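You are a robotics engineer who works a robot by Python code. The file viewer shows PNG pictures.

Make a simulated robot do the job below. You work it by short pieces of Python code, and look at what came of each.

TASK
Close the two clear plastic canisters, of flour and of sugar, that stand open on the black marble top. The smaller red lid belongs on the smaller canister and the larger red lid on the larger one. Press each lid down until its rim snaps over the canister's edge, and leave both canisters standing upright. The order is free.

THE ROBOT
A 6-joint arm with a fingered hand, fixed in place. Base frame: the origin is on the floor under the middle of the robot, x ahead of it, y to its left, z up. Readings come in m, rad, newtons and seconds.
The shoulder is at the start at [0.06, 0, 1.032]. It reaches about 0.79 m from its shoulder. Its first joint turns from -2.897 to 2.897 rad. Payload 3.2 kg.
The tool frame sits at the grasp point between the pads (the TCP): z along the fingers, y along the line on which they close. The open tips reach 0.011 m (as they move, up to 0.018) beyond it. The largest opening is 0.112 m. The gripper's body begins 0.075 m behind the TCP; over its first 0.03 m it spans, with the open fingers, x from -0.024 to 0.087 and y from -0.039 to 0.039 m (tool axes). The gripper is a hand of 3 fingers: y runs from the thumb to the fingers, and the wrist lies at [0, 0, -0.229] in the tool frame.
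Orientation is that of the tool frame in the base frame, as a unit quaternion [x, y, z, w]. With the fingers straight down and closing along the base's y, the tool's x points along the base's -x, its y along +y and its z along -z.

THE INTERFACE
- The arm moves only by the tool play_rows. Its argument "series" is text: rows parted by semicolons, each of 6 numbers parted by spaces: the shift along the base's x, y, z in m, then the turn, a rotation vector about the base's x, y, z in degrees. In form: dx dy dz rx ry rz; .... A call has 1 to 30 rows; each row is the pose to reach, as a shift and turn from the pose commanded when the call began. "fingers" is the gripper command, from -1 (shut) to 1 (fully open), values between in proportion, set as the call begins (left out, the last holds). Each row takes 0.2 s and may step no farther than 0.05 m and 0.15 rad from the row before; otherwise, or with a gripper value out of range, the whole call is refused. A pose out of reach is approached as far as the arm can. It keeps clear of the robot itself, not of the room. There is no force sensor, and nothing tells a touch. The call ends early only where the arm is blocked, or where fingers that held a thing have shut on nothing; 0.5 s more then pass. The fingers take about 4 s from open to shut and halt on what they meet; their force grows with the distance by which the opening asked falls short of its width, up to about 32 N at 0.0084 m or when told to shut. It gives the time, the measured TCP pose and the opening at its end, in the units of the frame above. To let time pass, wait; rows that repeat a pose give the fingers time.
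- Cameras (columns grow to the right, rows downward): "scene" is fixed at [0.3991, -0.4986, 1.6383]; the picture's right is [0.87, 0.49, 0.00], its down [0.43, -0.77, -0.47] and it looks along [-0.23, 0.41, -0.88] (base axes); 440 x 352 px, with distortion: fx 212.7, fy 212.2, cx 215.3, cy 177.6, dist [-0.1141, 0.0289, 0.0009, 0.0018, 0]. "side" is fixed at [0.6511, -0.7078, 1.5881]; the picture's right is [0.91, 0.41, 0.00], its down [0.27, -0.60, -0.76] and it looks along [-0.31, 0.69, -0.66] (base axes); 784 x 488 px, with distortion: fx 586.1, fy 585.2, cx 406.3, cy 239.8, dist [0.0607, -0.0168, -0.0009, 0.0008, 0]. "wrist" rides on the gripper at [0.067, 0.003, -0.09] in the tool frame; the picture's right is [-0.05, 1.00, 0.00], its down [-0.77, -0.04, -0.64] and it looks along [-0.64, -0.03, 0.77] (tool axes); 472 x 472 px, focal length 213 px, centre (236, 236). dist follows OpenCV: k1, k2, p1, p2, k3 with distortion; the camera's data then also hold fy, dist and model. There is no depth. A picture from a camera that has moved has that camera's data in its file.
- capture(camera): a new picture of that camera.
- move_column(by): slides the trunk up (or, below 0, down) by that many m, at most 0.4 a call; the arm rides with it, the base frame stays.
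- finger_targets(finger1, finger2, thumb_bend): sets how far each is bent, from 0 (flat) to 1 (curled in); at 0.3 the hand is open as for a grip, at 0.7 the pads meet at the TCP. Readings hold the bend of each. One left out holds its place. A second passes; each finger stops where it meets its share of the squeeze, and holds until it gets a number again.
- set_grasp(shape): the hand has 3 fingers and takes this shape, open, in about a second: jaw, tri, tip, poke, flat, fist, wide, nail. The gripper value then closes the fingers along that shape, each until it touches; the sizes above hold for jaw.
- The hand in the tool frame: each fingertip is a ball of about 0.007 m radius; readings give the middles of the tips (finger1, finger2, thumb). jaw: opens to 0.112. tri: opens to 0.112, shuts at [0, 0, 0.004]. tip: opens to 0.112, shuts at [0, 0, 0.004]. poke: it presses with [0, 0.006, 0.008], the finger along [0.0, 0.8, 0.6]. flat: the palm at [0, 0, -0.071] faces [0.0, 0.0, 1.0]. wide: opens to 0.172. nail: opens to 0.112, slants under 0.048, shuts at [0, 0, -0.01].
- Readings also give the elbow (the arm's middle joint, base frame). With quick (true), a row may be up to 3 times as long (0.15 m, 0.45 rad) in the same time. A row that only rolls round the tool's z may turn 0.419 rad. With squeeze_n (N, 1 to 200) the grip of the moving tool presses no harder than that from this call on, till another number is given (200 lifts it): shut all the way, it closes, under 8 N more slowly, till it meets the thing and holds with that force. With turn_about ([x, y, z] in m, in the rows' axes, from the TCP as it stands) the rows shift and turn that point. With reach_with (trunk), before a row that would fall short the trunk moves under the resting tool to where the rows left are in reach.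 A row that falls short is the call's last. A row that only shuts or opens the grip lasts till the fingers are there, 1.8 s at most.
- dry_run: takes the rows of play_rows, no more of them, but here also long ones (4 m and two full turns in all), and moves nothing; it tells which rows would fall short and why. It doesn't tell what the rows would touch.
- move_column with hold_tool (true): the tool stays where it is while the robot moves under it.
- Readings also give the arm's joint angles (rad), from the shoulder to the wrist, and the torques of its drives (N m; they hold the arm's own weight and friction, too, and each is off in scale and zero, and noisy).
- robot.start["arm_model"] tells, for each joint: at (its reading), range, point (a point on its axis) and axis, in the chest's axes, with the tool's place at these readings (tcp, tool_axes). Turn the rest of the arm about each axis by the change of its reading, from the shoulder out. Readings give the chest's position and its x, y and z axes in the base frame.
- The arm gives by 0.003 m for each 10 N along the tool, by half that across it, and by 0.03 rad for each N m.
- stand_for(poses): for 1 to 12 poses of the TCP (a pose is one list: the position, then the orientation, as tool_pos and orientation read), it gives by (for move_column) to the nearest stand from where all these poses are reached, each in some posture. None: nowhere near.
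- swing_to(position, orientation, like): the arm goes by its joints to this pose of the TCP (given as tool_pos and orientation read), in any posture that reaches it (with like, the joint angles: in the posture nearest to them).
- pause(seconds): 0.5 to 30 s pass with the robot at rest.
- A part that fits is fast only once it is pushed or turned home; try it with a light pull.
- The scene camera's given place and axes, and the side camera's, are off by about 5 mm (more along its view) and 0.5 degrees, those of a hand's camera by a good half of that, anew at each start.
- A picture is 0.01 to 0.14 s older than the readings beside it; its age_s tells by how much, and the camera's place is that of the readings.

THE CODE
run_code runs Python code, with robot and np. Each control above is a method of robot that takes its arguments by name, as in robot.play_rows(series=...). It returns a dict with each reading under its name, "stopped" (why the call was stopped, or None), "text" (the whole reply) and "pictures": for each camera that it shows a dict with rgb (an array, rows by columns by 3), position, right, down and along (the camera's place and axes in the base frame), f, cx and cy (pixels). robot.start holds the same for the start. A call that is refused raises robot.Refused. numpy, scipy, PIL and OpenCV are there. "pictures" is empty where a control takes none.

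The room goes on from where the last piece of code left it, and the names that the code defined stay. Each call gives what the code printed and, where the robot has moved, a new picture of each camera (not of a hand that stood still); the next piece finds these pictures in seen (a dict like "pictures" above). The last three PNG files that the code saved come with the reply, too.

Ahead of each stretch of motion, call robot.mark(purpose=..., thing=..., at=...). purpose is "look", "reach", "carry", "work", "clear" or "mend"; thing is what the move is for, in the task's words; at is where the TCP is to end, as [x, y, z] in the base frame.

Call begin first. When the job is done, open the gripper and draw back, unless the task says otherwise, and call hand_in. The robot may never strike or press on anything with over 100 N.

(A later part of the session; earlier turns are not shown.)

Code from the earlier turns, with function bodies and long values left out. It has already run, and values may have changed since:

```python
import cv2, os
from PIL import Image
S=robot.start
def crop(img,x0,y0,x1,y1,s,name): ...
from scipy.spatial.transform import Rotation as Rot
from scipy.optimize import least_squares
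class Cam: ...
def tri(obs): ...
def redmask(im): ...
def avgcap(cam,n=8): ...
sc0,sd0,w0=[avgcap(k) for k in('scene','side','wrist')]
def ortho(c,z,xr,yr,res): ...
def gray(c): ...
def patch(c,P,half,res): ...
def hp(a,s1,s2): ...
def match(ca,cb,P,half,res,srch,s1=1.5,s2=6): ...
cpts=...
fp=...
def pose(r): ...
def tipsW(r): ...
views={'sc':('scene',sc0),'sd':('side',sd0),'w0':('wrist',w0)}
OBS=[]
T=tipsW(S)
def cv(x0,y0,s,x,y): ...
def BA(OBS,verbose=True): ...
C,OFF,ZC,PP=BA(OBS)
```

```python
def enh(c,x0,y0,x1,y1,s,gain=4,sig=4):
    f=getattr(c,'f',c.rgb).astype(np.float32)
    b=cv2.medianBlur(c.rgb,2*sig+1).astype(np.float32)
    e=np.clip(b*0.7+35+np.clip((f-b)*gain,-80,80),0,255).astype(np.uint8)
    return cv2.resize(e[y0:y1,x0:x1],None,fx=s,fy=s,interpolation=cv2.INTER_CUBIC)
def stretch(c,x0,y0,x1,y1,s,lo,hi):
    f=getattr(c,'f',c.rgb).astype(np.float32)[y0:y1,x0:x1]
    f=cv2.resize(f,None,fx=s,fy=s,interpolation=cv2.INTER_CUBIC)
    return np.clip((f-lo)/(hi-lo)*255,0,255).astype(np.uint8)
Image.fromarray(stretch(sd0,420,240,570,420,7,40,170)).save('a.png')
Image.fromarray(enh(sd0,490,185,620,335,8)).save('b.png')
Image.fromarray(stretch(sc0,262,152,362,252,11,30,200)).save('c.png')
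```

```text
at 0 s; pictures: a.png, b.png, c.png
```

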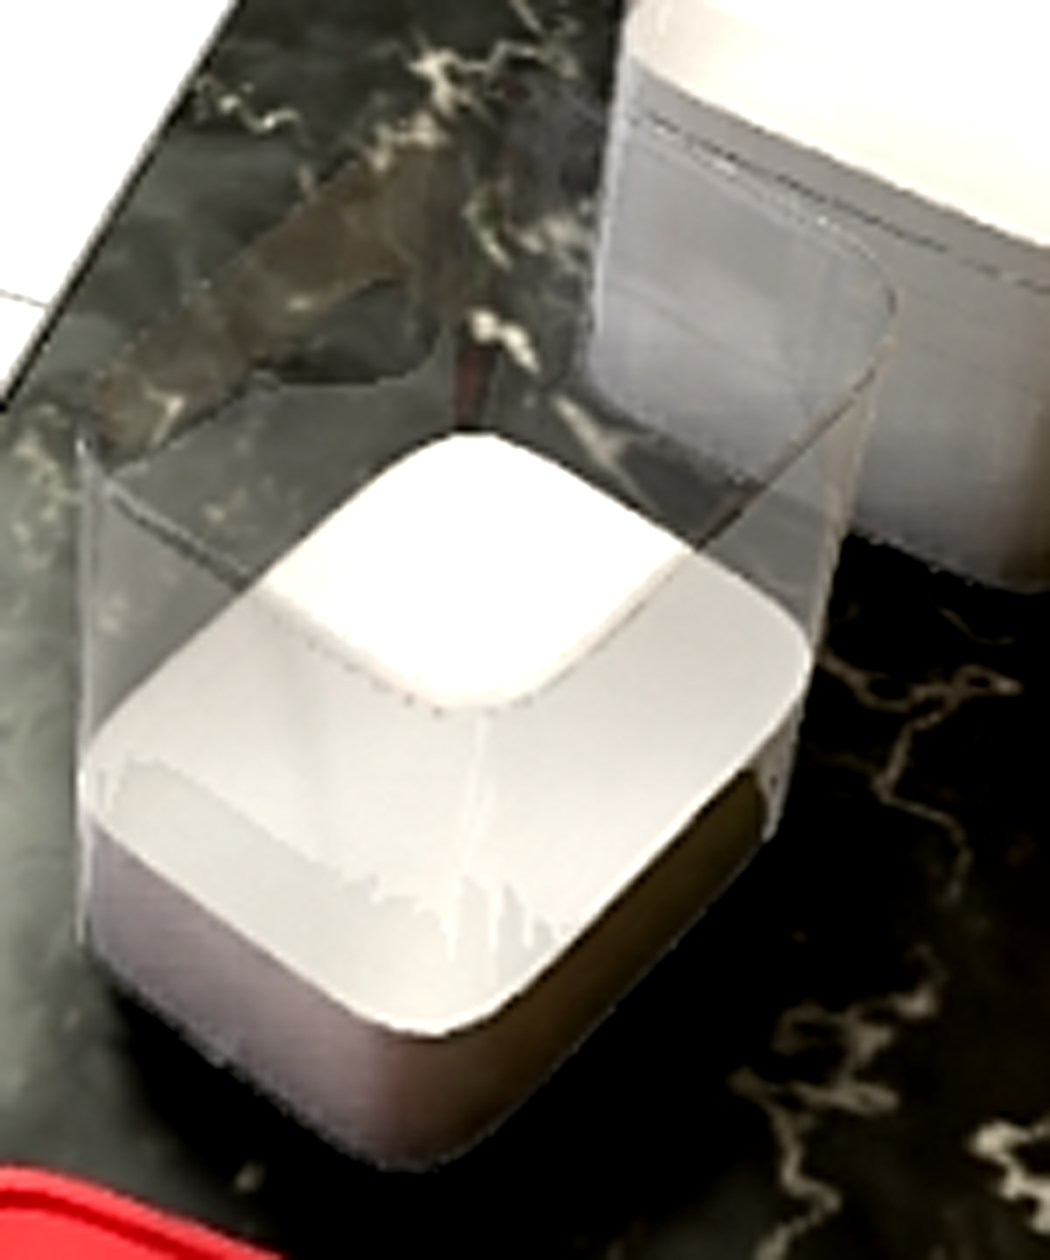

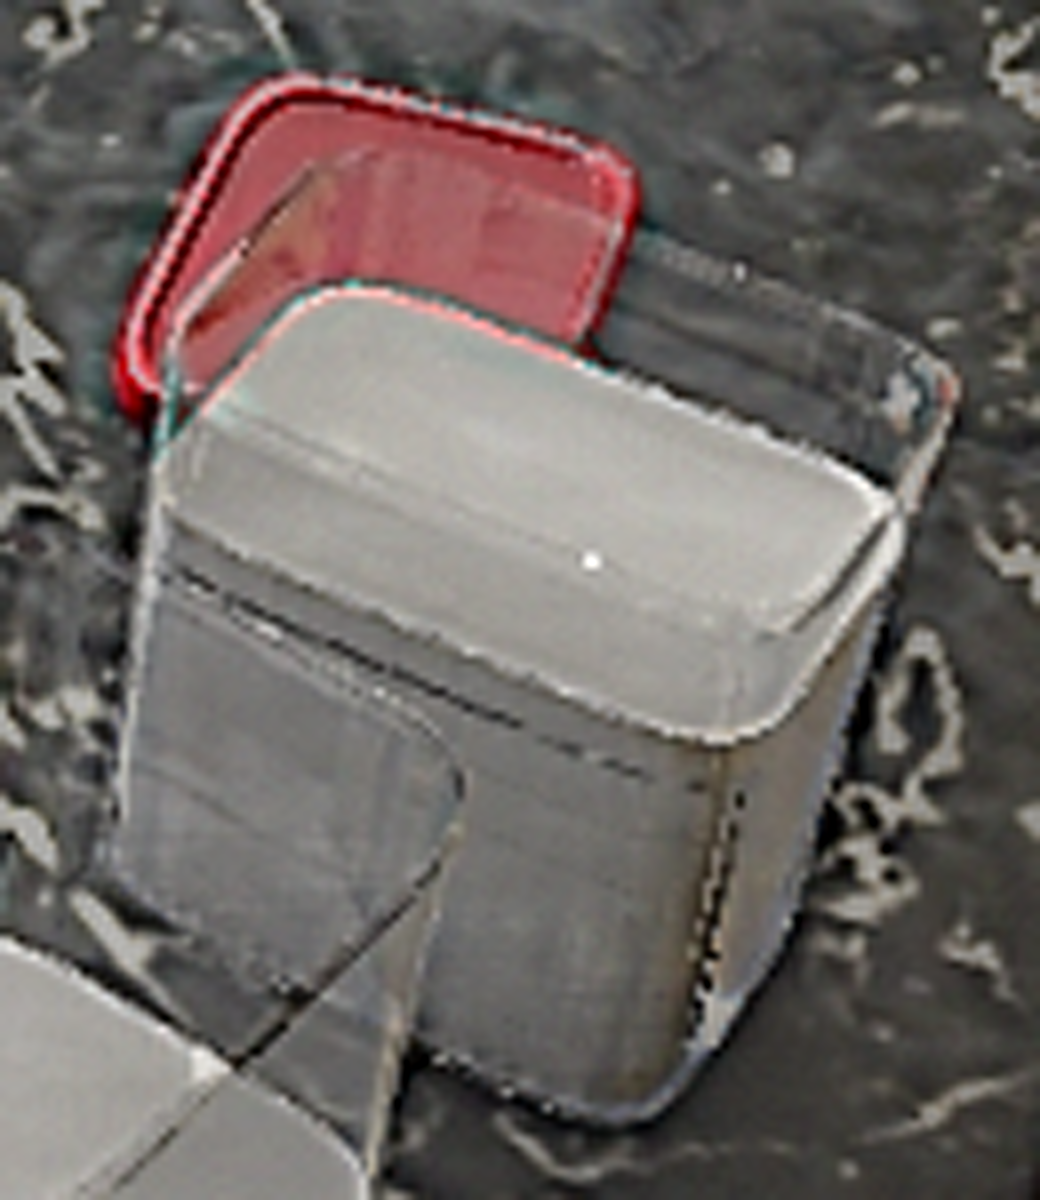

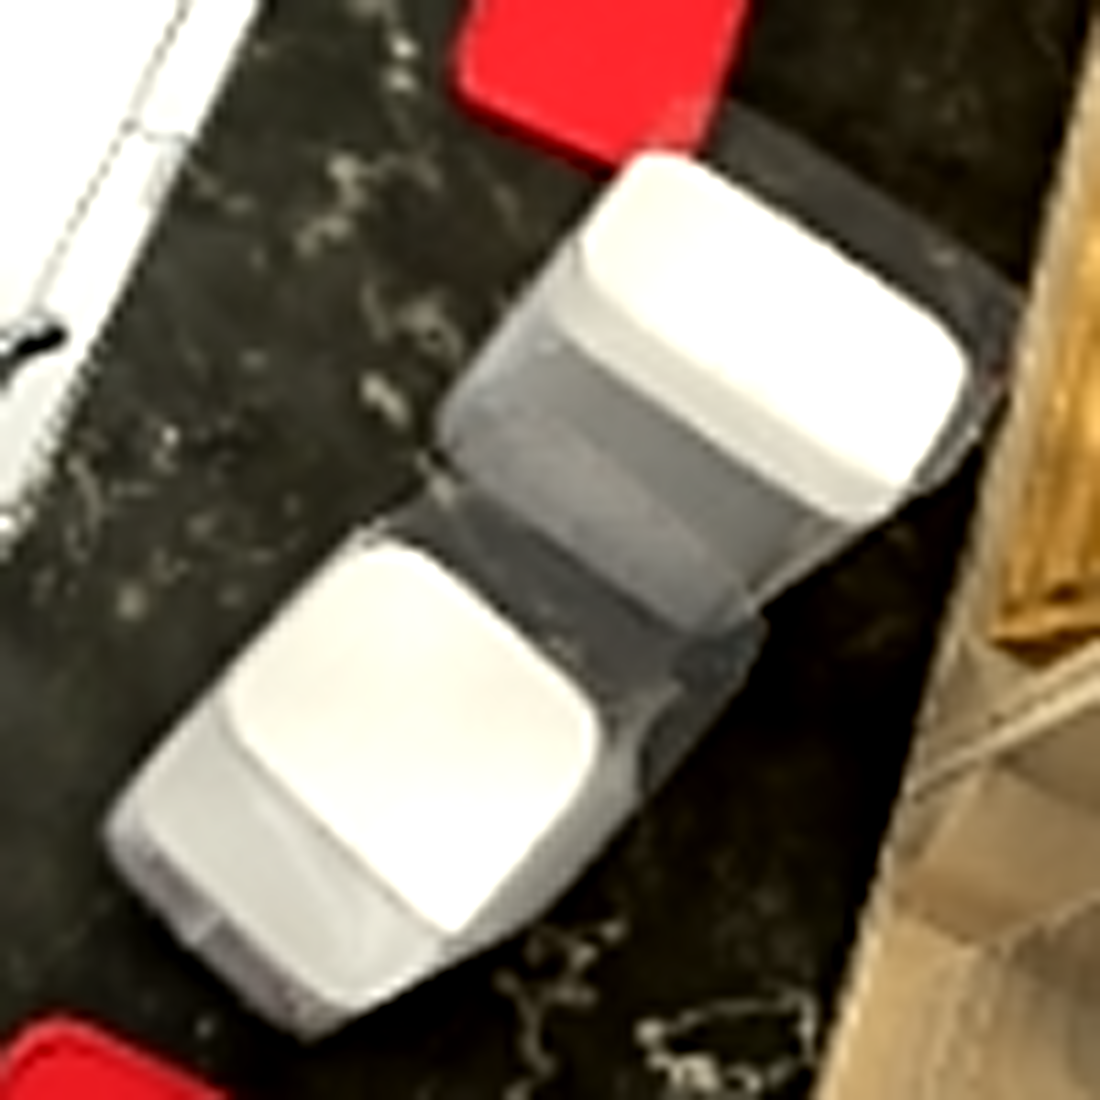

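```python
def sdf(P,cx,cy,yaw,a,b,r):
    c,s=np.cos(yaw),np.sin(yaw); d=P[:,:2]-[cx,cy]
    q=np.abs(np.c_[d@[c,s],d@[-s,c]])-[a-r,b-r]
    return np.linalg.norm(np.maximum(q,0),axis=1)+np.minimum(q.max(1),0)-r
def rr(cx,cy,yaw,a,b,r,z,n=10,m=12):
    L=[]
    cs=[(1,1),(-1,1),(-1,-1),(1,-1)]
    for k,(sx,sy) in enumerate(cs):
        t=np.linspace(k*np.pi/2,(k+1)*np.pi/2,n); L.append(np.c_[sx*(a-r)+r*np.cos(t),sy*(b-r)+r*np.sin(t)])
    O=[]
    for k in range(4):
        O.append(L[k]); O.append(np.linspace(L[k][-1],L[(k+1)%4][0],m+2)[1:-1])
    L=np.vstack(O);c,s=np.cos(yaw),np.sin(yaw)
    return np.c_[cx+L@[c,-s],cy+L@[s,c],np.full(len(L),z)]
def cvs(x0,y0,s,L): return np.array([cv(x0,y0,s,*p) for p in L])
DL={'rim':[('sd',cvs(420,240,7,[(80,430),(110,495),(180,545),(240,587),(330,655),(400,700),(450,712),(530,700),(600,640),(700,545),(780,463),(860,378),(893,300),(860,245),(800,208),(720,163),(640,122),(240,248),(120,362),(330,175)])),('sc',cvs(262,152,11,[(228,710),(260,770),(330,835),(400,900),(450,935),(765,625),(700,555),(620,495),(530,435)]))],
'con':[('sd',cvs(420,240,7,[(470,432),(400,462),(300,548),(200,642),(100,735),(85,790),(150,860),(250,935),(350,1008),(430,1035),(500,1010),(600,912),(700,808),(790,705),(808,655),(770,600),(690,548),(600,495),(530,452)])),('sc',cvs(262,152,11,[(385,540),(480,605),(560,670),(598,740),(560,805),(500,870),(400,975),(335,1005),(250,940),(160,860),(135,810),(200,720),(300,610)])),('w0',cvs(130,220,4,[(388,310),(450,333),(550,350),(600,315),(622,275)]))],
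'base':[('sd',cvs(420,240,7,[(95,955),(200,1040),(300,1120),(400,1168),(480,1135),(600,1015),(700,915),(770,835)])),('w0',cvs(130,220,4,[(440,180),(520,193),(595,208)]))]}
DS={'rim':[('sd',cvs(490,185,8,[(380,150),(500,185),(650,237),(740,270),(860,325),(930,360),(955,400),(920,470),(870,550),(820,615),(770,635),(680,605),(590,563),(450,503),(300,440),(190,385),(175,335),(240,250),(310,175)])),('sc',cvs(262,152,11,[(720,98),(850,180),(1000,280),(1025,330),(975,430),(900,485),(800,435),(700,370),(600,300),(580,250)]))],
'con':[('sd',cvs(490,185,8,[(350,285),(450,305),(600,365),(750,425),(860,480),(895,530),(850,620),(790,710),(730,742),(650,722),(500,660),(350,592),(200,525),(162,480),(220,400),(290,315)])),('sc',cvs(262,152,11,[(660,152),(800,235),(930,320),(965,375),(920,465),(860,520),(750,460),(650,395),(555,320),(600,205)])),('w0',cvs(130,220,4,[(700,458),(760,462),(725,400),(780,360)]))],
'base':[('sd',cvs(490,185,8,[(120,880),(280,990),(430,1060),(550,1110),(620,1125),(680,1090),(740,1005),(790,930)])),('w0',cvs(130,220,4,[(730,221),(800,225)]))]}
def fitcan(D,x0):
    def res(x):
        r=[]
        for k,q in (('rim',x[3:7]),('con',x[7:11]),('base',np.r_[x[11:14],ZC+0.002])):
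            for v,uv in D[k]: r.append(sdf(C[v].onz(uv,q[3]),*x[:3],*q[:3]))
        return np.concatenate(r)*1000
    s=least_squares(res,x0,loss='soft_l1',x_scale=0.001); x=s.x
    print('c',x[:2],'yaw',np.degrees(x[2]),'rim',x[3:7],'con',x[7:11],'base',x[11:],'rms',np.sqrt(np.mean(s.fun**2)));return x
CL=fitcan(DL,[0.53,-0.18,1.2,.07,.05,.02,1.07,.065,.045,.02,.97,.065,.045,.02])
CS=fitcan(DS,[0.58,-0.03,-0.1,.065,.045,.02,1.07,.06,.04,.02,1.04,.06,.04,.02])
def redness(c):
    f=getattr(c,'f',c.rgb).astype(np.float32); return f[...,0]-f[...,1]
def lidcontour(c,seed,thr=55,s=4):
    rn=cv2.resize(redness(c),None,fx=s,fy=s,interpolation=cv2.INTER_LINEAR)
    n,l=cv2.connectedComponents((rn>thr).astype(np.uint8)); m=(l==l[int(seed[1]*s),int(seed[0]*s)]).astype(np.uint8)
    ct=max(cv2.findContours(m,cv2.RETR_EXTERNAL,cv2.CHAIN_APPROX_NONE)[0],key=len)[:,0]
    uv=(ct+.5)/s-.5; h,w=c.rgb.shape[:2]
    return uv[(uv[:,0]>1)&(uv[:,1]>1)&(uv[:,0]<w-2)&(uv[:,1]<h-2)][::4]
def fitlid(L,x0):
    def res(x):
        r=[]
        for v,uv in L:
            r.append(np.min([sdf(C[v].onz(uv,z),*x[:6]) for z in np.linspace(ZC,x[6],5)],0))
        return np.concatenate(r)*1000
    s=least_squares(res,x0,loss='cauchy',x_scale=0.001); x=s.x
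    print('lid c',x[:2],'yaw',np.degrees(x[2]),x[3:],'med',np.median(np.abs(s.fun)));return x
LLd=[('sc',lidcontour(sc0,(269,271))),('sd',lidcontour(sd0,(431,452))),('w0',lidcontour(w0,(186,280)))]
LSd=[('sc',lidcontour(sc0,(316,153))),('sd',lidcontour(sd0,(536,208)))]
LL=fitlid(LLd,[0.52,-0.37,1.57,.073,.052,.02,.94]); LS=fitlid(LSd,[0.52,0.14,1.57,.066,.046,.02,.94])
print('counter edges',C['sd'].onz([(621,345),(656,180),(380,365),(500,163)],ZC))
```

```text
c [ 0.5369 -0.1973] yaw 71.94250594756562 rim [0.0696 0.05   0.0245 1.0659] con [0.0659 0.0464 0.0182 0.9712] base [0.0652 0.0471 0.0206] rms 1.5535949279625572
c [ 0.5858 -0.0344] yaw -11.80939528829063 rim [0.0611 0.0439 0.0193 1.056 ] con [0.0585 0.0416 0.0173 1.0262] base [0.0592 0.0452 0.0268] rms 1.2848809073590641
lid c [ 0.5294 -0.3698] yaw 90.54976225997471 [0.0719 0.0517 0.0239 0.9348] med 0.48758560853182087
lid c [0.5271 0.1396] yaw 90.37127624440582 [0.0647 0.046  0.0229 0.9339] med 0.6281371935355704
counter edges [[ 0.7065 -0.0871  0.9275]
 [ 0.7028  0.3558  0.9275]
 [ 0.4118 -0.259   0.9275]
 [ 0.4113  0.2933  0.9275]]
at 0 s; pictures: none, as the robot has not moved
```

```python
R0=Rot.from_quat([0,1,0,0])
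def ori(yaw,beta=0,alpha=0):
    # beta>0: wrist leans toward tool -x ; alpha>0: wrist leans toward tool +y
    return Rot.from_euler('z',yaw,degrees=True)*R0*Rot.from_euler('y',beta,degrees=True)*Rot.from_euler('x',alpha,degrees=True)
def wr(p,R): return np.array(p)+R.apply([0,0,-0.229])
def sf(p,R):
    r=robot.stand_for(poses=[list(map(float,np.r_[p,R.as_quat()]))]); return r
print(sf([0.529,-0.34,0.94],ori(90,15)))
for y in (-0.37,-0.35,-0.335):
    for b in (6,8,10,12,14,16,18,20,22):
        R=ori(90,b);p=[0.529,y,0.938]
        print(y,b,round(np.linalg.norm(wr(p,R)-[0.06,0,1.107]),4),sf(p,R).get('by'))
for z in (1.07,1.08,1.09,1.1):
    R=ori(72,0);p=[0.537,-0.197,z]
    print(z,round(np.linalg.norm(wr(p,R)-[0.06,0,1.107]),4),sf(p,R).get('by'))
```

```text
{'stopped': None, 'text': 'by: None', 'by': None, 'pictures': {}}
-0.37 6 0.5858 None
-0.37 8 0.5811 None
-0.37 10 0.5764 None
-0.37 12 0.5718 None
-0.37 14 0.5672 None
-0.37 16 0.5628 None
-0.37 18 0.5585 None
-0.37 20 0.5542 None
-0.37 22 0.5501 None
-0.35 6 0.5742 None
-0.35 8 0.5697 None
-0.35 10 0.5652 None
-0.35 12 0.5607 None
-0.35 14 0.5564 None
-0.35 16 0.5522 None
-0.35 18 0.548 None
-0.35 20 0.544 None
-0.35 22 0.54 None
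-0.335 6 0.5658 None
-0.335 8 0.5614 None
-0.335 10 0.5571 None
-0.335 12 0.5528 None
-0.335 14 0.5486 None
-0.335 16 0.5445 None
-0.335 18 0.5405 None
-0.335 20 0.5366 None
-0.335 22 0.5329 None
1.07 0.5506 None
1.08 0.5542 None
1.09 0.5579 None
1.1 0.5618 None
at 0 s; pictures: scene, wrist, side
```

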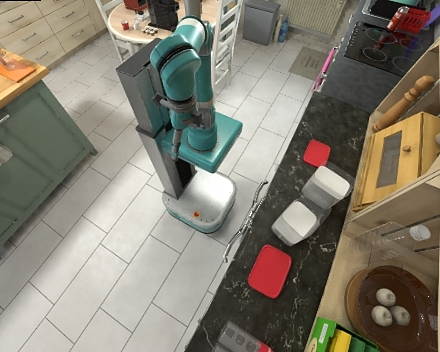

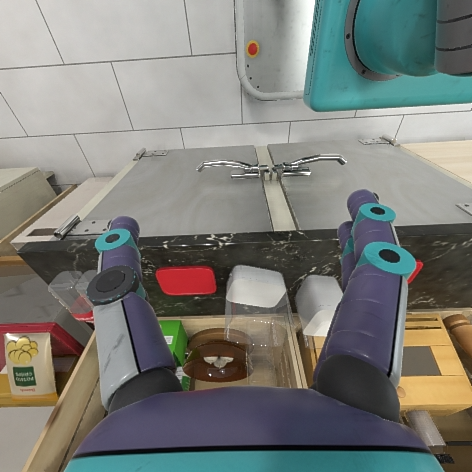

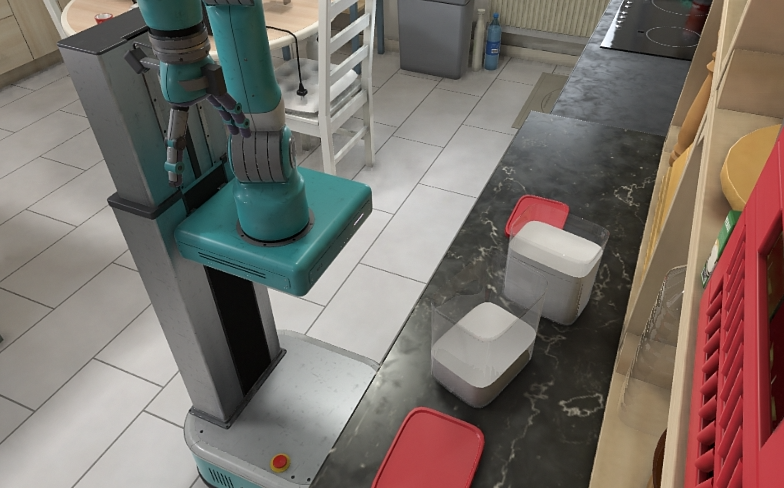

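```python
AM=S['arm_model']; AX=np.array(AM['axis']);PT=np.array(AM['point']);Q0=np.array(AM['at']);RG=np.array(AM['range']);JI=[0,1,3,4,5,6]
def fk(q,zc=1.032,allp=False):
    R=np.eye(3);t=np.zeros(3);pts=[]
    for j in JI:
        pts.append(R@PT[j]+t+[0,0,zc])
        Rj=Rot.from_rotvec(AX[j]/np.linalg.norm(AX[j])*(q[j]-Q0[j])).as_matrix()
        t=t+R@(PT[j]-Rj@PT[j]);R=R@Rj
    p=R@np.array(AM['tcp'])+t+[0,0,zc]; Rt=Rot.from_matrix(R@np.array(AM['tool_axes']).T)
    return (p,Rt,np.array(pts)) if allp else (p,Rt)
def ik(p,R,q0,zc):
    def f(x):
        q=np.zeros(7);q[JI]=x;a,b=fk(q,zc);return np.r_[a-p,0.2*(b*R.inv()).as_rotvec()]
    s=least_squares(f,np.clip(np.array(q0)[JI],RG[JI,0]+1e-4,RG[JI,1]-1e-4),bounds=(RG[JI,0],RG[JI,1]));q=np.zeros(7);q[JI]=s.x;return q,np.linalg.norm(s.fun)
CMD=[np.array(S['tool_pos']),Rot.from_quat(S['orientation'])]
def rows(poses):
    return '; '.join(' '.join('%.5f'%v for v in np.r_[np.array(p)-CMD[0],(R*CMD[1].inv()).as_rotvec(degrees=True)]) for p,R in poses)
for x in (0.40,0.44,0.46,0.48,0.5,0.52,0.537):
    R=ori(72,0);p=[x,-0.197,1.07]
    print(x,round(np.linalg.norm(wr(p,R)-[0.06,0,1.107]),4),sf(p,R).get('by'),ik(p,R,Q0,1.107))
print(robot.dry_run(series=rows([([0.4,-0.3,1.1],ori(90,15)),([0.529,-0.34,0.94],ori(90,15))]))['text'])
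print(robot.dry_run(series=rows([([0.4,-0.3,1.1],ori(72,0)),([0.537,-0.197,1.07],ori(72,0))]))['text'])
```

```text
0.4 0.4373 0.0 (array([ 0.5251,  0.373 ,  0.    ,  1.6011, -0.3915,  1.3799,  2.5393]), np.float64(3.272887685539181e-12))
0.44 0.4691 0.0 (array([ 0.4782,  0.4932,  0.    ,  1.4082, -0.4252,  1.4714,  2.5525]), np.float64(4.2587196846404735e-13))
0.46 0.4855 0.0 (array([ 0.4576,  0.5591,  0.    ,  1.2971, -0.4473,  1.5289,  2.551 ]), np.float64(2.540770553942485e-10))
0.48 0.5021 None (array([ 0.4385,  0.6309,  0.    ,  1.1721, -0.4746,  1.5975,  2.5427]), np.float64(2.870649298325687e-08))
0.5 0.5189 None (array([ 0.4209,  0.7115,  0.    ,  1.027 , -0.5099,  1.6821,  2.525 ]), np.float64(1.1372853647879601e-10))
0.52 0.536 None (array([ 0.4046,  0.8077,  0.    ,  0.8475, -0.5596,  1.7939,  2.4917]), np.float64(4.158460574405533e-12))
0.537 0.5506 None (array([ 0.3916,  0.9173,  0.    ,  0.6347, -0.6293,  1.9376,  2.4349]), np.float64(9.415820452513393e-11))
would fall short: row 2 (row 2: the arm is stretched; short by 0.007 m and 0.0 rad; another posture of the arm reaches the last pose; with reach_with the robot looks for a place from which the rows are in reach)
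fingertips at the last pose, as now bent (base frame): [[0.467, -0.351, 0.938], [0.467, -0.332, 0.932], [0.592, -0.341, 0.936]]
would fall short: row 2 (row 2: the arm is stretched; short by 0.053 m and 0.017 rad; the last pose is in reach with the trunk moved by 0.05 m; with reach_with the robot looks for a place from which the rows are in reach)
fingertips at the last pose, as now bent (base frame): [[0.475, -0.187, 1.065], [0.481, -0.168, 1.065], [0.597, -0.217, 1.066]]
at 0 s; pictures: scene, wrist, side
```

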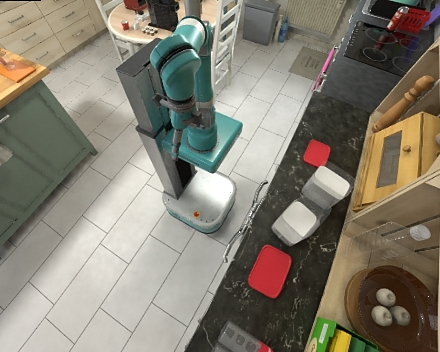

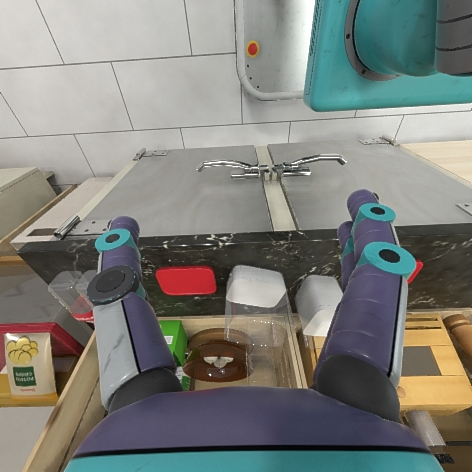

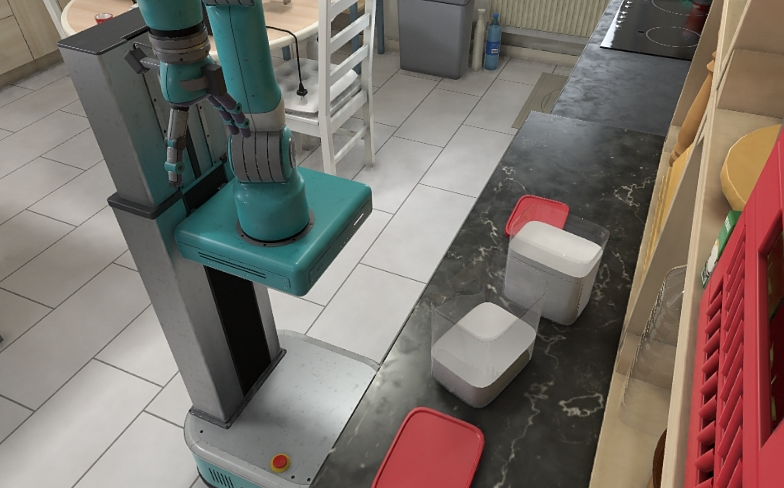

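```python
robot.mark(purpose='reach',thing='larger red lid',at=[0.1656,-0.2248,1.263])
r=robot.move_column(by=0.075); print(r['text'])
CMD[0]=CMD[0]+[0,0,0.075]
for y in (-0.35,-0.34,-0.335):
    for b in (8,10,12,14,16):
        R=ori(90,b);p=[0.529,y,0.938]
        print(y,b,round(np.linalg.norm(wr(p,R)-[0.06,0,1.107]),4),robot.dry_run(series=rows([([0.4,-0.3,1.1],R),(p,R)]))['text'].split('\n')[0][:150])
for z in (1.08,1.09,1.1,1.11,1.12):
    R=ori(72,12);p=[0.537+0.03*.31,-0.197+0.03*.95,z]
    print(z,round(np.linalg.norm(wr(p,R)-[0.06,0,1.107]),4),robot.dry_run(series=rows([([0.4,-0.3,1.1],R),(p,R)]))['text'].split('\n')[0][:150])
```

```text
time: 1.5
tool_pos: [0.1656, -0.2248, 1.2616]
orientation: [0.0, 1.0, 0.0, 0.0]
finger_gap: 0.1122
shape: jaw
bend: [0.3, 0.3, 0.3]
fingertips: [[0.0094, 0.0618, 0.0046], [-0.0107, 0.0618, 0.005], [0.0, -0.0632, 0.0047]]
joint angles: [1.133, -0.117, 0.0, 1.482, -0.789, 2.22, 2.791]
joint torques: [-0.24, -3.08, 0.13, -4.13, -0.16, -0.01, 0.02]
elbow: [0.0575, -0.0011, 1.4029]
trunk travel left (down, up): [-0.59, 0.0]
chest position: [0.0002, 0.0005, 1.1065]
chest axes: [[1.0, 0.0, 0.0], [0.0, 1.0, -0.0001], [0.0, 0.0001, 1.0]]
-0.35 8 0.5697 would fall short: row 2 (row 2: the arm is stretched; short by 0.019 m and 0.0 rad; no clear posture reaches the last pose from here; it does with the
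-0.35 10 0.5652 would fall short: row 2 (row 2: the arm is stretched; short by 0.009 m and 0.0 rad; no clear posture reaches the last pose from here; it does with the
-0.35 12 0.5607 would fall short: row 2 (row 2: the arm is stretched; short by 0.003 m and 0.0 rad; another posture of the arm reaches the last pose; with reach_with 
-0.35 14 0.5564 every row is in reach
-0.35 16 0.5522 every row is in reach
-0.34 8 0.5641 would fall short: row 2 (row 2: the arm is stretched; short by 0.009 m and 0.0 rad; no clear posture reaches the last pose from here; it does with the
-0.34 10 0.5597 every row is in reach
-0.34 12 0.5554 every row is in reach
-0.34 14 0.5512 every row is in reach
-0.34 16 0.547 every row is in reach
-0.335 8 0.5614 would fall short: row 2 (row 2: the arm is stretched; short by 0.004 m and 0.0 rad; another posture of the arm reaches the last pose; with reach_with 
-0.335 10 0.5571 every row is in reach
-0.335 12 0.5528 every row is in reach
-0.335 14 0.5486 every row is in reach
-0.335 16 0.5445 every row is in reach
1.08 0.5523 every row is in reach
1.09 0.5559 every row is in reach
1.1 0.5597 every row is in reach
1.11 0.5637 would fall short: row 2 (row 2: the arm is stretched; short by 0.003 m and 0.0 rad; no clear posture reaches the last pose from here; it does with the
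1.12 0.5678 would fall short: row 2 (row 2: the arm is stretched; short by 0.009 m and 0.0 rad; no clear posture reaches the last pose from here; it does with the
at 1 s; pictures: scene, wrist, side
```

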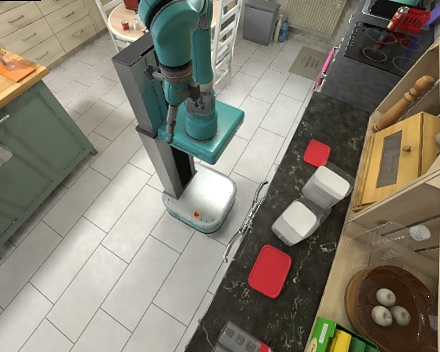

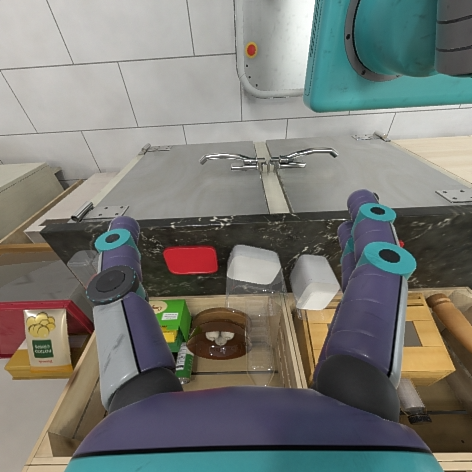

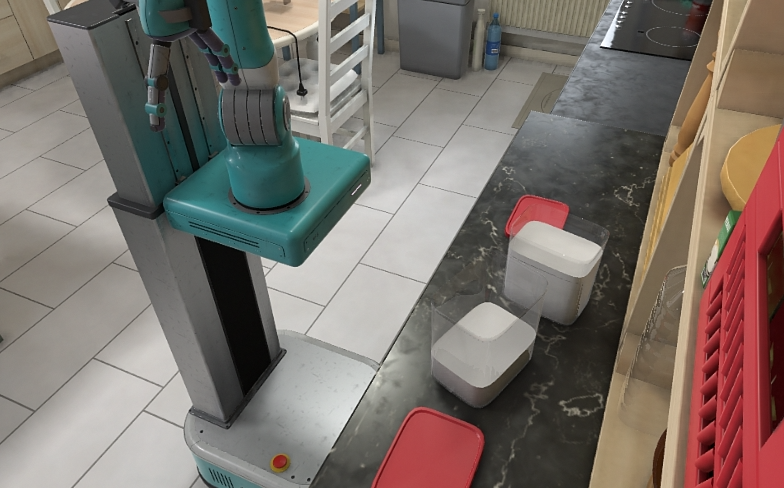

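```python
R1=r
sc1,sd1,w1=[avgcap(k) for k in('scene','side','wrist')]
p0,Rt0=pose(S)
def totool(P,p,R): return R.inv().apply(P-p)
def onplane(c,uv,P0,n):
    d=c.ray(uv); t=((P0-c.p)@n)/(d@n); return c.p+d*t[:,None]
def ontx(c,uv,x,p=p0,R=Rt0): return totool(onplane(c,uv,p+R.apply([x,0,0]),R.apply([1,0,0])),p,R)
print('f2 joints',ontx(C['sd'],cvs(110,20,5,[(645,441),(684,518)]),-0.0215))
print('thumb joints',ontx(C['sd'],cvs(110,20,5,[(357,615),(350,741)]),-0.012))
print('f1 joints w',ontx(C['w0'],[(389.5,256),(375.5,211)],0.021))
print('th joints w',ontx(C['w0'],[(113,281),(113.5,238)],0.012))
for a,b in [((520,290),(395,262)),((130,200),(120,138)),((515,258),(417,250)),((555,232),(428,225)),((545,378),(420,305)),((455,240),(365,238)),((70,185),(82,135))]:
    P,e=tri([(C['sd'],cv(110,20,5,*a)),(C['sc'],cv(140,80,7,*b))]);print(totool(P,p0,Rt0),e)
crop(w0.rgb,60,170,430,472,3,'a.png')
```

```text
f2 joints [[-0.0215  0.045  -0.0429]
 [-0.0215  0.0533 -0.0171]]
thumb joints [[-0.012  -0.0496 -0.0426]
 [-0.012  -0.0621 -0.016 ]]
f1 joints w [[ 0.021   0.0444 -0.0472]
 [ 0.021   0.0519 -0.0242]]
th joints w [[ 0.012  -0.041  -0.0453]
 [ 0.012  -0.0511 -0.0225]]
[-0.036  -0.0013 -0.105 ] [array([-0.4,  0.2]), array([ 0.2, -0.1])]
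[ 0.079   0.0036 -0.1023] [array([ 0.4, -0.1]), array([-0.2,  0. ])]
[-0.0449 -0.0061 -0.1173] [array([ 2. , -0.8]), array([-1. ,  0.4])]
[-0.0429  0.0071 -0.1167] [array([ 0.2, -0.1]), array([-0.1,  0. ])]
[-0.0408 -0.0011 -0.086 ] [array([ 2. , -0.8]), array([-1. ,  0.4])]
[-0.0303 -0.0096 -0.1193] [array([ 0.5, -0.2]), array([-0.3,  0.1])]
[ 0.086  -0.0057 -0.1081] [array([ 0.1, -0. ]), array([-0.,  0.])]
at 1 s; pictures: a.png
```

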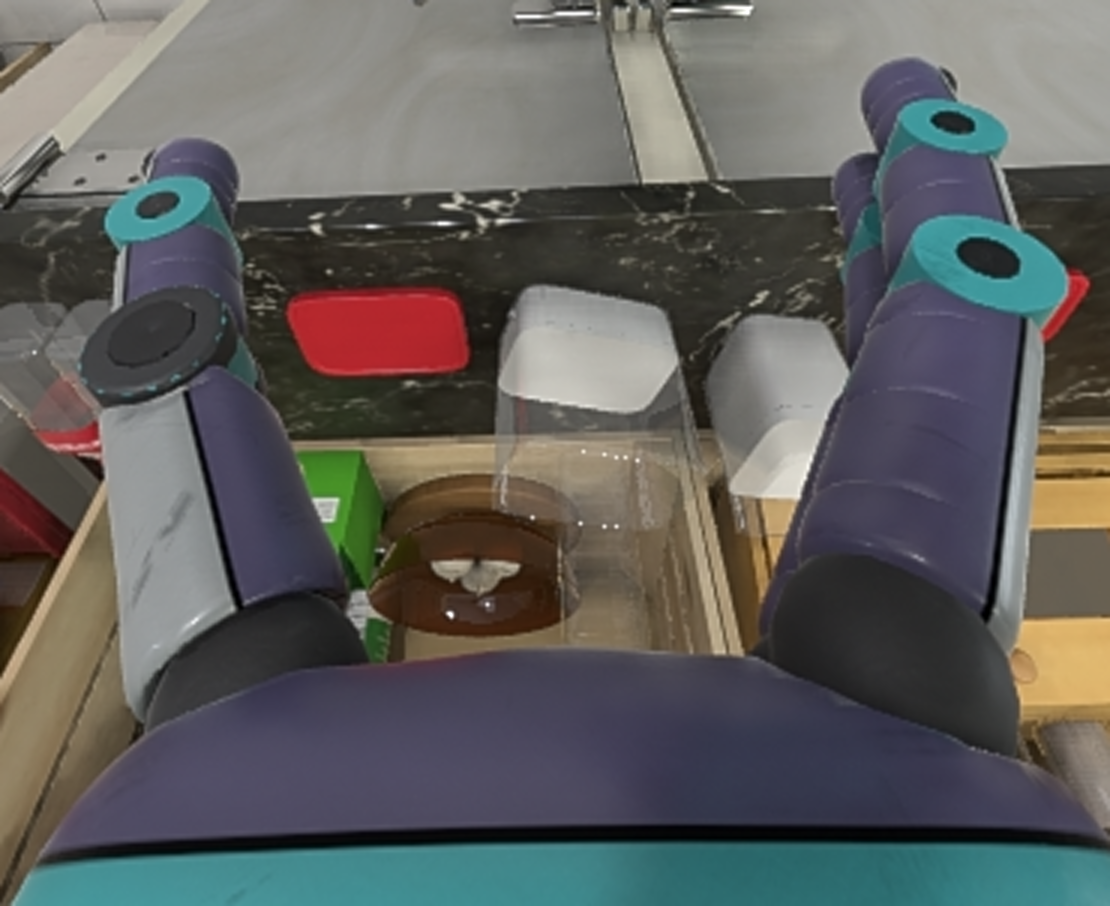

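```python
from scipy.interpolate import PchipInterpolator
LOG={'0':S,'1':R1}
views['w1']=('wrist',w1)
FIX={'0':(sc0,sd0),'1':(sc1,sd1)}
def path(wps,v=0.04,w=0.13,ease=True,nmin=2):
    P=np.array([CMD[0]]+[np.array(p,float) for p,R in wps]); Rs=[CMD[1]]+[R for p,R in wps]
    ref=Rs[len(Rs)//2]
    V=np.array([(R*ref.inv()).as_rotvec() for R in Rs])
    d=[max(np.linalg.norm(P[i+1]-P[i])/v,(Rs[i+1]*Rs[i].inv()).magnitude()/w,1e-3) for i in range(len(wps))]
    t=np.r_[0,np.cumsum(d)]; f=PchipInterpolator(t,np.c_[P,V])
    tt=np.linspace(0,t[-1],600);X=f(tt);D=np.diff(X,axis=0)
    s=np.r_[0,np.cumsum(np.maximum(np.linalg.norm(D[:,:3],axis=1)/v,np.linalg.norm(D[:,3:],axis=1)/w)+1e-9)]
    n=nmin
    while True:
        k=np.arange(n); sp=np.minimum(1,np.minimum(k+1,n-k)/2.5) if ease else np.ones(n)
        if sp.sum()>=s[-1]: break
        n+=1
    X=f(np.interp(np.cumsum(sp)/sp.sum()*s[-1],s,tt))
    return [(x[:3],Rot.from_rotvec(x[3:])*ref) for x in X]
def reach(L): return max(np.linalg.norm(wr(p,R)-[0.06,0,1.1065]) for p,R in L)
def show(r):
    p,R=pose(r); print('t',r['time'],'stopped',r['stopped'],'pos',p,'err',(p-CMD[0])*1000,'roterr',(R*CMD[1].inv()).as_rotvec(degrees=True),'gap',r['finger_gap'],'bend',r['bend']); print(' tips',np.array(r['fingertips']).tolist(),'\n tipsW',np.round(tipsW(r),4).tolist(),'\n q',r['joint angles'],'tau',r['joint torques'],'chest',r['chest position'])
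def play(L,**kw):
    global last
    ser=rows(L); d=robot.dry_run(series=ser)['text']
    if not d.startswith('every row'): print('NOT RUN',d); raise RuntimeError('out of reach')
    last=robot.play_rows(series=ser,**kw)
    CMD[0]=np.array(L[-1][0]);CMD[1]=L[-1][1]
    show(last)
    if last['stopped']: print(last['text'])
    return last
def snap(name,r=None,n=6):
    LOG[name]=r or last
    a,b,c=[avgcap(k,n) for k in('scene','side','wrist')]
    FIX[name]=(a,b); views['w'+name]=('wrist',c); return a,b,c
robot.mark(purpose='reach',thing='larger red lid',at=[0.40,-0.30,1.165])
r=robot.set_grasp(shape='wide'); show(r)
L=path([([0.40,-0.30,1.165],ori(45,0,6))]); print(len(L),reach(L))
play(L,fingers=0.5); snap('2');
```

```text
t 2.4 stopped None pos [ 0.1656 -0.2248  1.2618] err [ 0.   0.  -1.3] roterr [0. 0. 0.] gap 0.1704 bend [0.0, 0.0, 0.0]
 tips [[0.0101, 0.0905, -0.0142], [-0.0096, 0.0901, -0.0142], [0.0, -0.0924, -0.017]] 
 tipsW [[0.1555, -0.1343, 1.276], [0.1752, -0.1347, 1.276], [0.1656, -0.3172, 1.2788]] 
 q [1.133, -0.117, 0.0, 1.482, -0.791, 2.222, 2.789] tau [-0.08, -3.62, 0.17, -3.86, -0.09, -0.07, 0.07] chest [0.0001, 0.0005, 1.1065]
9 0.5161822929389701
t 4.5 stopped None pos [ 0.3989 -0.2982  1.1637] err [-1.1  1.8 -1.3] roterr [ 0.2499  0.106  -0.0285] gap 0.1269 bend [0.21, 0.21, 0.17]
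 tips [[0.0093, 0.0709, -0.0004], [-0.0101, 0.0704, 0.0002], [-0.0003, -0.073, -0.0028]] 
 tipsW [[0.3424, -0.2548, 1.157], [0.3566, -0.2415, 1.1565], [0.4502, -0.3492, 1.1738]] 
 q [0.721, 0.489, 0.0, 1.061, -0.567, 1.803, 2.642] tau [0.07, -10.83, 0.22, -3.88, -0.09, -0.15, 0.04] chest [0.0003, 0.0005, 1.1065]
at 4 s; pictures: scene, wrist, side
```

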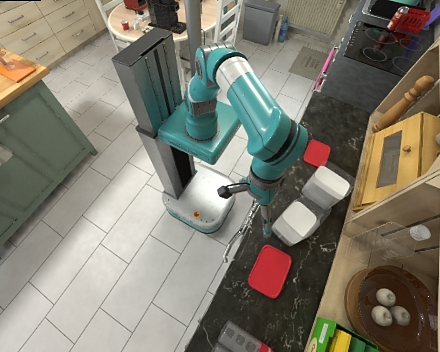

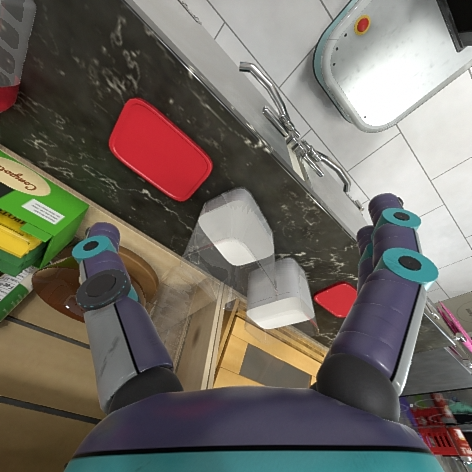

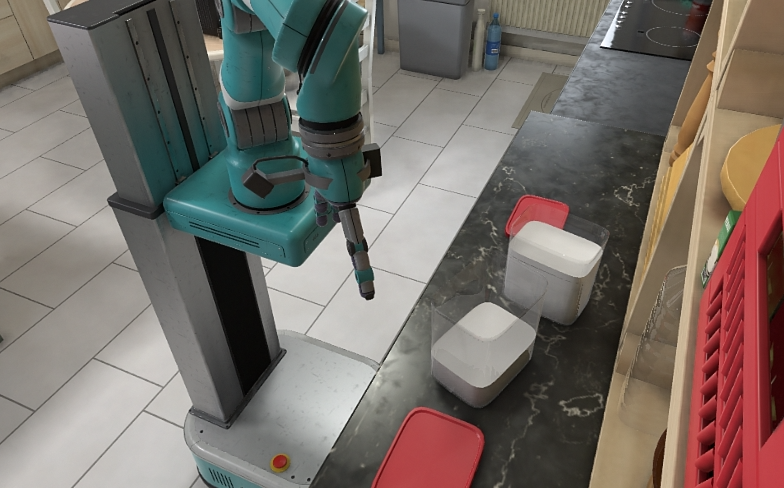

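```python
def cam(v): return C[v] if v in C else views[v][1].adj(OFF[views[v][0]])
def badmask(v):
    c=cam(v); im=c.rgb.astype(int); 
    g=cv2.medianBlur(c.rgb,7).astype(int)
    m=((g.max(2)-g.min(2)>28)|(g.mean(2)>125)|((g[...,2]-g[...,1]>9)&(views[v][0]=='wrist'))).astype(np.uint8)
    for x in (CL,CS):
        P=np.vstack([rr(*x[:3],x[3]+.003,x[4]+.003,x[5],z) for z in np.linspace(ZC,x[6]+.005,8)])
        P=P[((P-c.p)@c.R[2])>0.01]
        if len(P)>3: cv2.fillConvexPoly(m,cv2.convexHull(np.clip(c.proj(P),-5000,5000).astype(np.int32)),1)
    return m
def vis(v,M,P,h):
    c=cam(v);a=np.linspace(-h,h,7);X,Y=np.meshgrid(P[0]+a,P[1]+a);Q=np.c_[X.ravel(),Y.ravel(),np.full(49,P[2])]
    if (((Q-c.p)@c.R[2])<0.02).any(): return False
    uv=np.round(c.proj(Q)).astype(int);H,W=M[v].shape
    if uv.min()<2 or uv[:,0].max()>W-3 or uv[:,1].max()>H-3: return False
    return M[v][uv[:,1],uv[:,0]].mean()<0.03
def build():
    M={v:badmask(v) for v in views}; O=[]
    for x in np.arange(0.436,0.69,0.04):
        for y in np.arange(-0.52,0.42,0.04):
            P=np.array([x,y,ZC]); vs=[v for v in views if vis(v,M,P,0.022)]
            if len(vs)<2: continue
            rs={v:np.linalg.norm(cam(v).p-P)**1.5/np.sqrt(cam(v).p[2]-ZC)/cam(v).K[0,0] for v in vs}
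            vs.sort(key=rs.get); a=vs[0]; o=[]
            if hp(patch(cam(a),P,20,0.001),1.5,6).std()<2.5: continue
            for b in vs[1:]:
                s1=max(1,rs[b]*1000*0.55)
                m=match(cam(a),cam(b),P,20,0.001,8,s1,max(5,s1*3))
                if m and m[0]>0.78 and m[1]>0.2: o.append((b,m[3],0.25))
            if o: O.append(('counter',[(a,cam(a).proj(P)[0],0.25)]+o,None))
    for p in fp:
        P=np.array([p[0]+0.015,p[1]-0.003,0]); o=[]
        for b in views:
            if b=='sc': continue
            m=match(cam('sc'),cam(b),P,18,0.003,8,1.5,5)
            if m and m[0]>0.8 and m[1]>0.17: o.append((b,m[3],0.3))
        if o: O.append(('floor',[('sc',cam('sc').proj(P)[0],0.3)]+o,None))
    return O
MAN=[o for o in OBS if o[0]=='known']
O=build(); print(len(O),{v:sum(any(a[0]==v for a in o[1]) for o in O) for v in views})
C,OFF,ZC,PP=BA(O+MAN)
w2=views['w2'][1]
LLd=LLd[:3]+[('w2',lidcontour(w2,(160,150)))]
LL=fitlid(LLd,[0.52,-0.37,1.57,.073,.052,.02,.94]); LS=fitlid(LSd,[0.52,0.14,1.57,.066,.046,.02,.94])
CL=fitcan(DL,CL);CS=fitcan(DS,CS)
def overlay(c,img,box,s,curves,name,pts=[]):
    x0,y0,x1,y1=box
    im=cv2.resize(img[y0:y1,x0:x1],None,fx=s,fy=s,interpolation=cv2.INTER_CUBIC).copy()
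    cols=[(0,255,0),(0,200,255),(255,255,0),(255,0,255),(0,0,255),(255,128,0)]
    for k,P in enumerate(curves):
        P=P[((P-c.p)@c.R[2])>0.01]
        for u in (c.proj(P)-[x0,y0]+.5)*s-.5: cv2.circle(im,(int(round(u[0])),int(round(u[1]))),1,cols[k%6],-1)
    for P in pts:
        u=(c.proj(P)[0]-[x0,y0]+.5)*s-.5; cv2.circle(im,(int(round(u[0])),int(round(u[1]))),int(0.007*c.K[0,0]/((P-c.p)@c.R[2])*s),(255,255,0),1)
    if name: Image.fromarray(im).save(name)
    return im
def cancurves(x): return [rr(*x[:7]),rr(*x[:3],*x[7:11])]
overlay(C['w2'],w2.rgb,(100,85,225,210),8,[rr(*LL)],'a.png')
overlay(C['w2'],w2.rgb,(150,175,365,345),6,cancurves(CL)+cancurves(CS)+[rr(*LS)],'b.png')
overlay(C['sd'],FIX['2'][1].rgb,(230,110,400,310),6,[],'c.png',tipsW(last));
```

```text
57 {'sc': 50, 'sd': 26, 'w0': 21, 'w1': 26, 'w2': 26}
rms 0.3567719130883959 max 1.7466932408558478 zc 0.9261268855981105 0.0012819804865087654
[[ 0.0005 -0.0003 -0.003   0.0067 -0.0096  0.0026]
 [ 0.0025 -0.0016  0.0025 -0.0051 -0.0003  0.001 ]
 [-0.0012 -0.0004 -0.0001  0.0044 -0.0007 -0.0042]]
[[0.0014 0.0013 0.002  0.0013 0.0018 0.0023]
 [0.0021 0.0015 0.0021 0.0015 0.0023 0.0021]
 [0.0011 0.0012 0.0012 0.0016 0.0019 0.0021]]
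[[-0.0002 -0.0002  0.0004  0.0004  0.0009  0.    ]
 [ 0.0002  0.     -0.0002 -0.0002 -0.0008  0.0008]
 [ 0.      0.0001 -0.0002  0.0004 -0.0002 -0.0015]]
lid c [ 0.5318 -0.371 ] yaw 90.39280702403984 [0.0721 0.0518 0.0242 0.9353] med 0.5288869025680698
lid c [0.5298 0.1422] yaw 90.365858608701 [0.0652 0.0464 0.0231 0.9324] med 0.6429839435085176
c [ 0.5395 -0.1977] yaw 71.91765910142672 rim [0.0699 0.0501 0.0245 1.0662] con [0.0662 0.0466 0.0184 0.9711] base [0.065  0.0467 0.0206] rms 1.4887669812075832
c [ 0.5887 -0.0337] yaw -11.745008446168615 rim [0.0613 0.0441 0.019  1.056 ] con [0.0588 0.0419 0.0173 1.0263] base [0.0591 0.0448 0.0259] rms 1.2128665502839588
at 4 s; pictures: a.png, b.png, c.png
```

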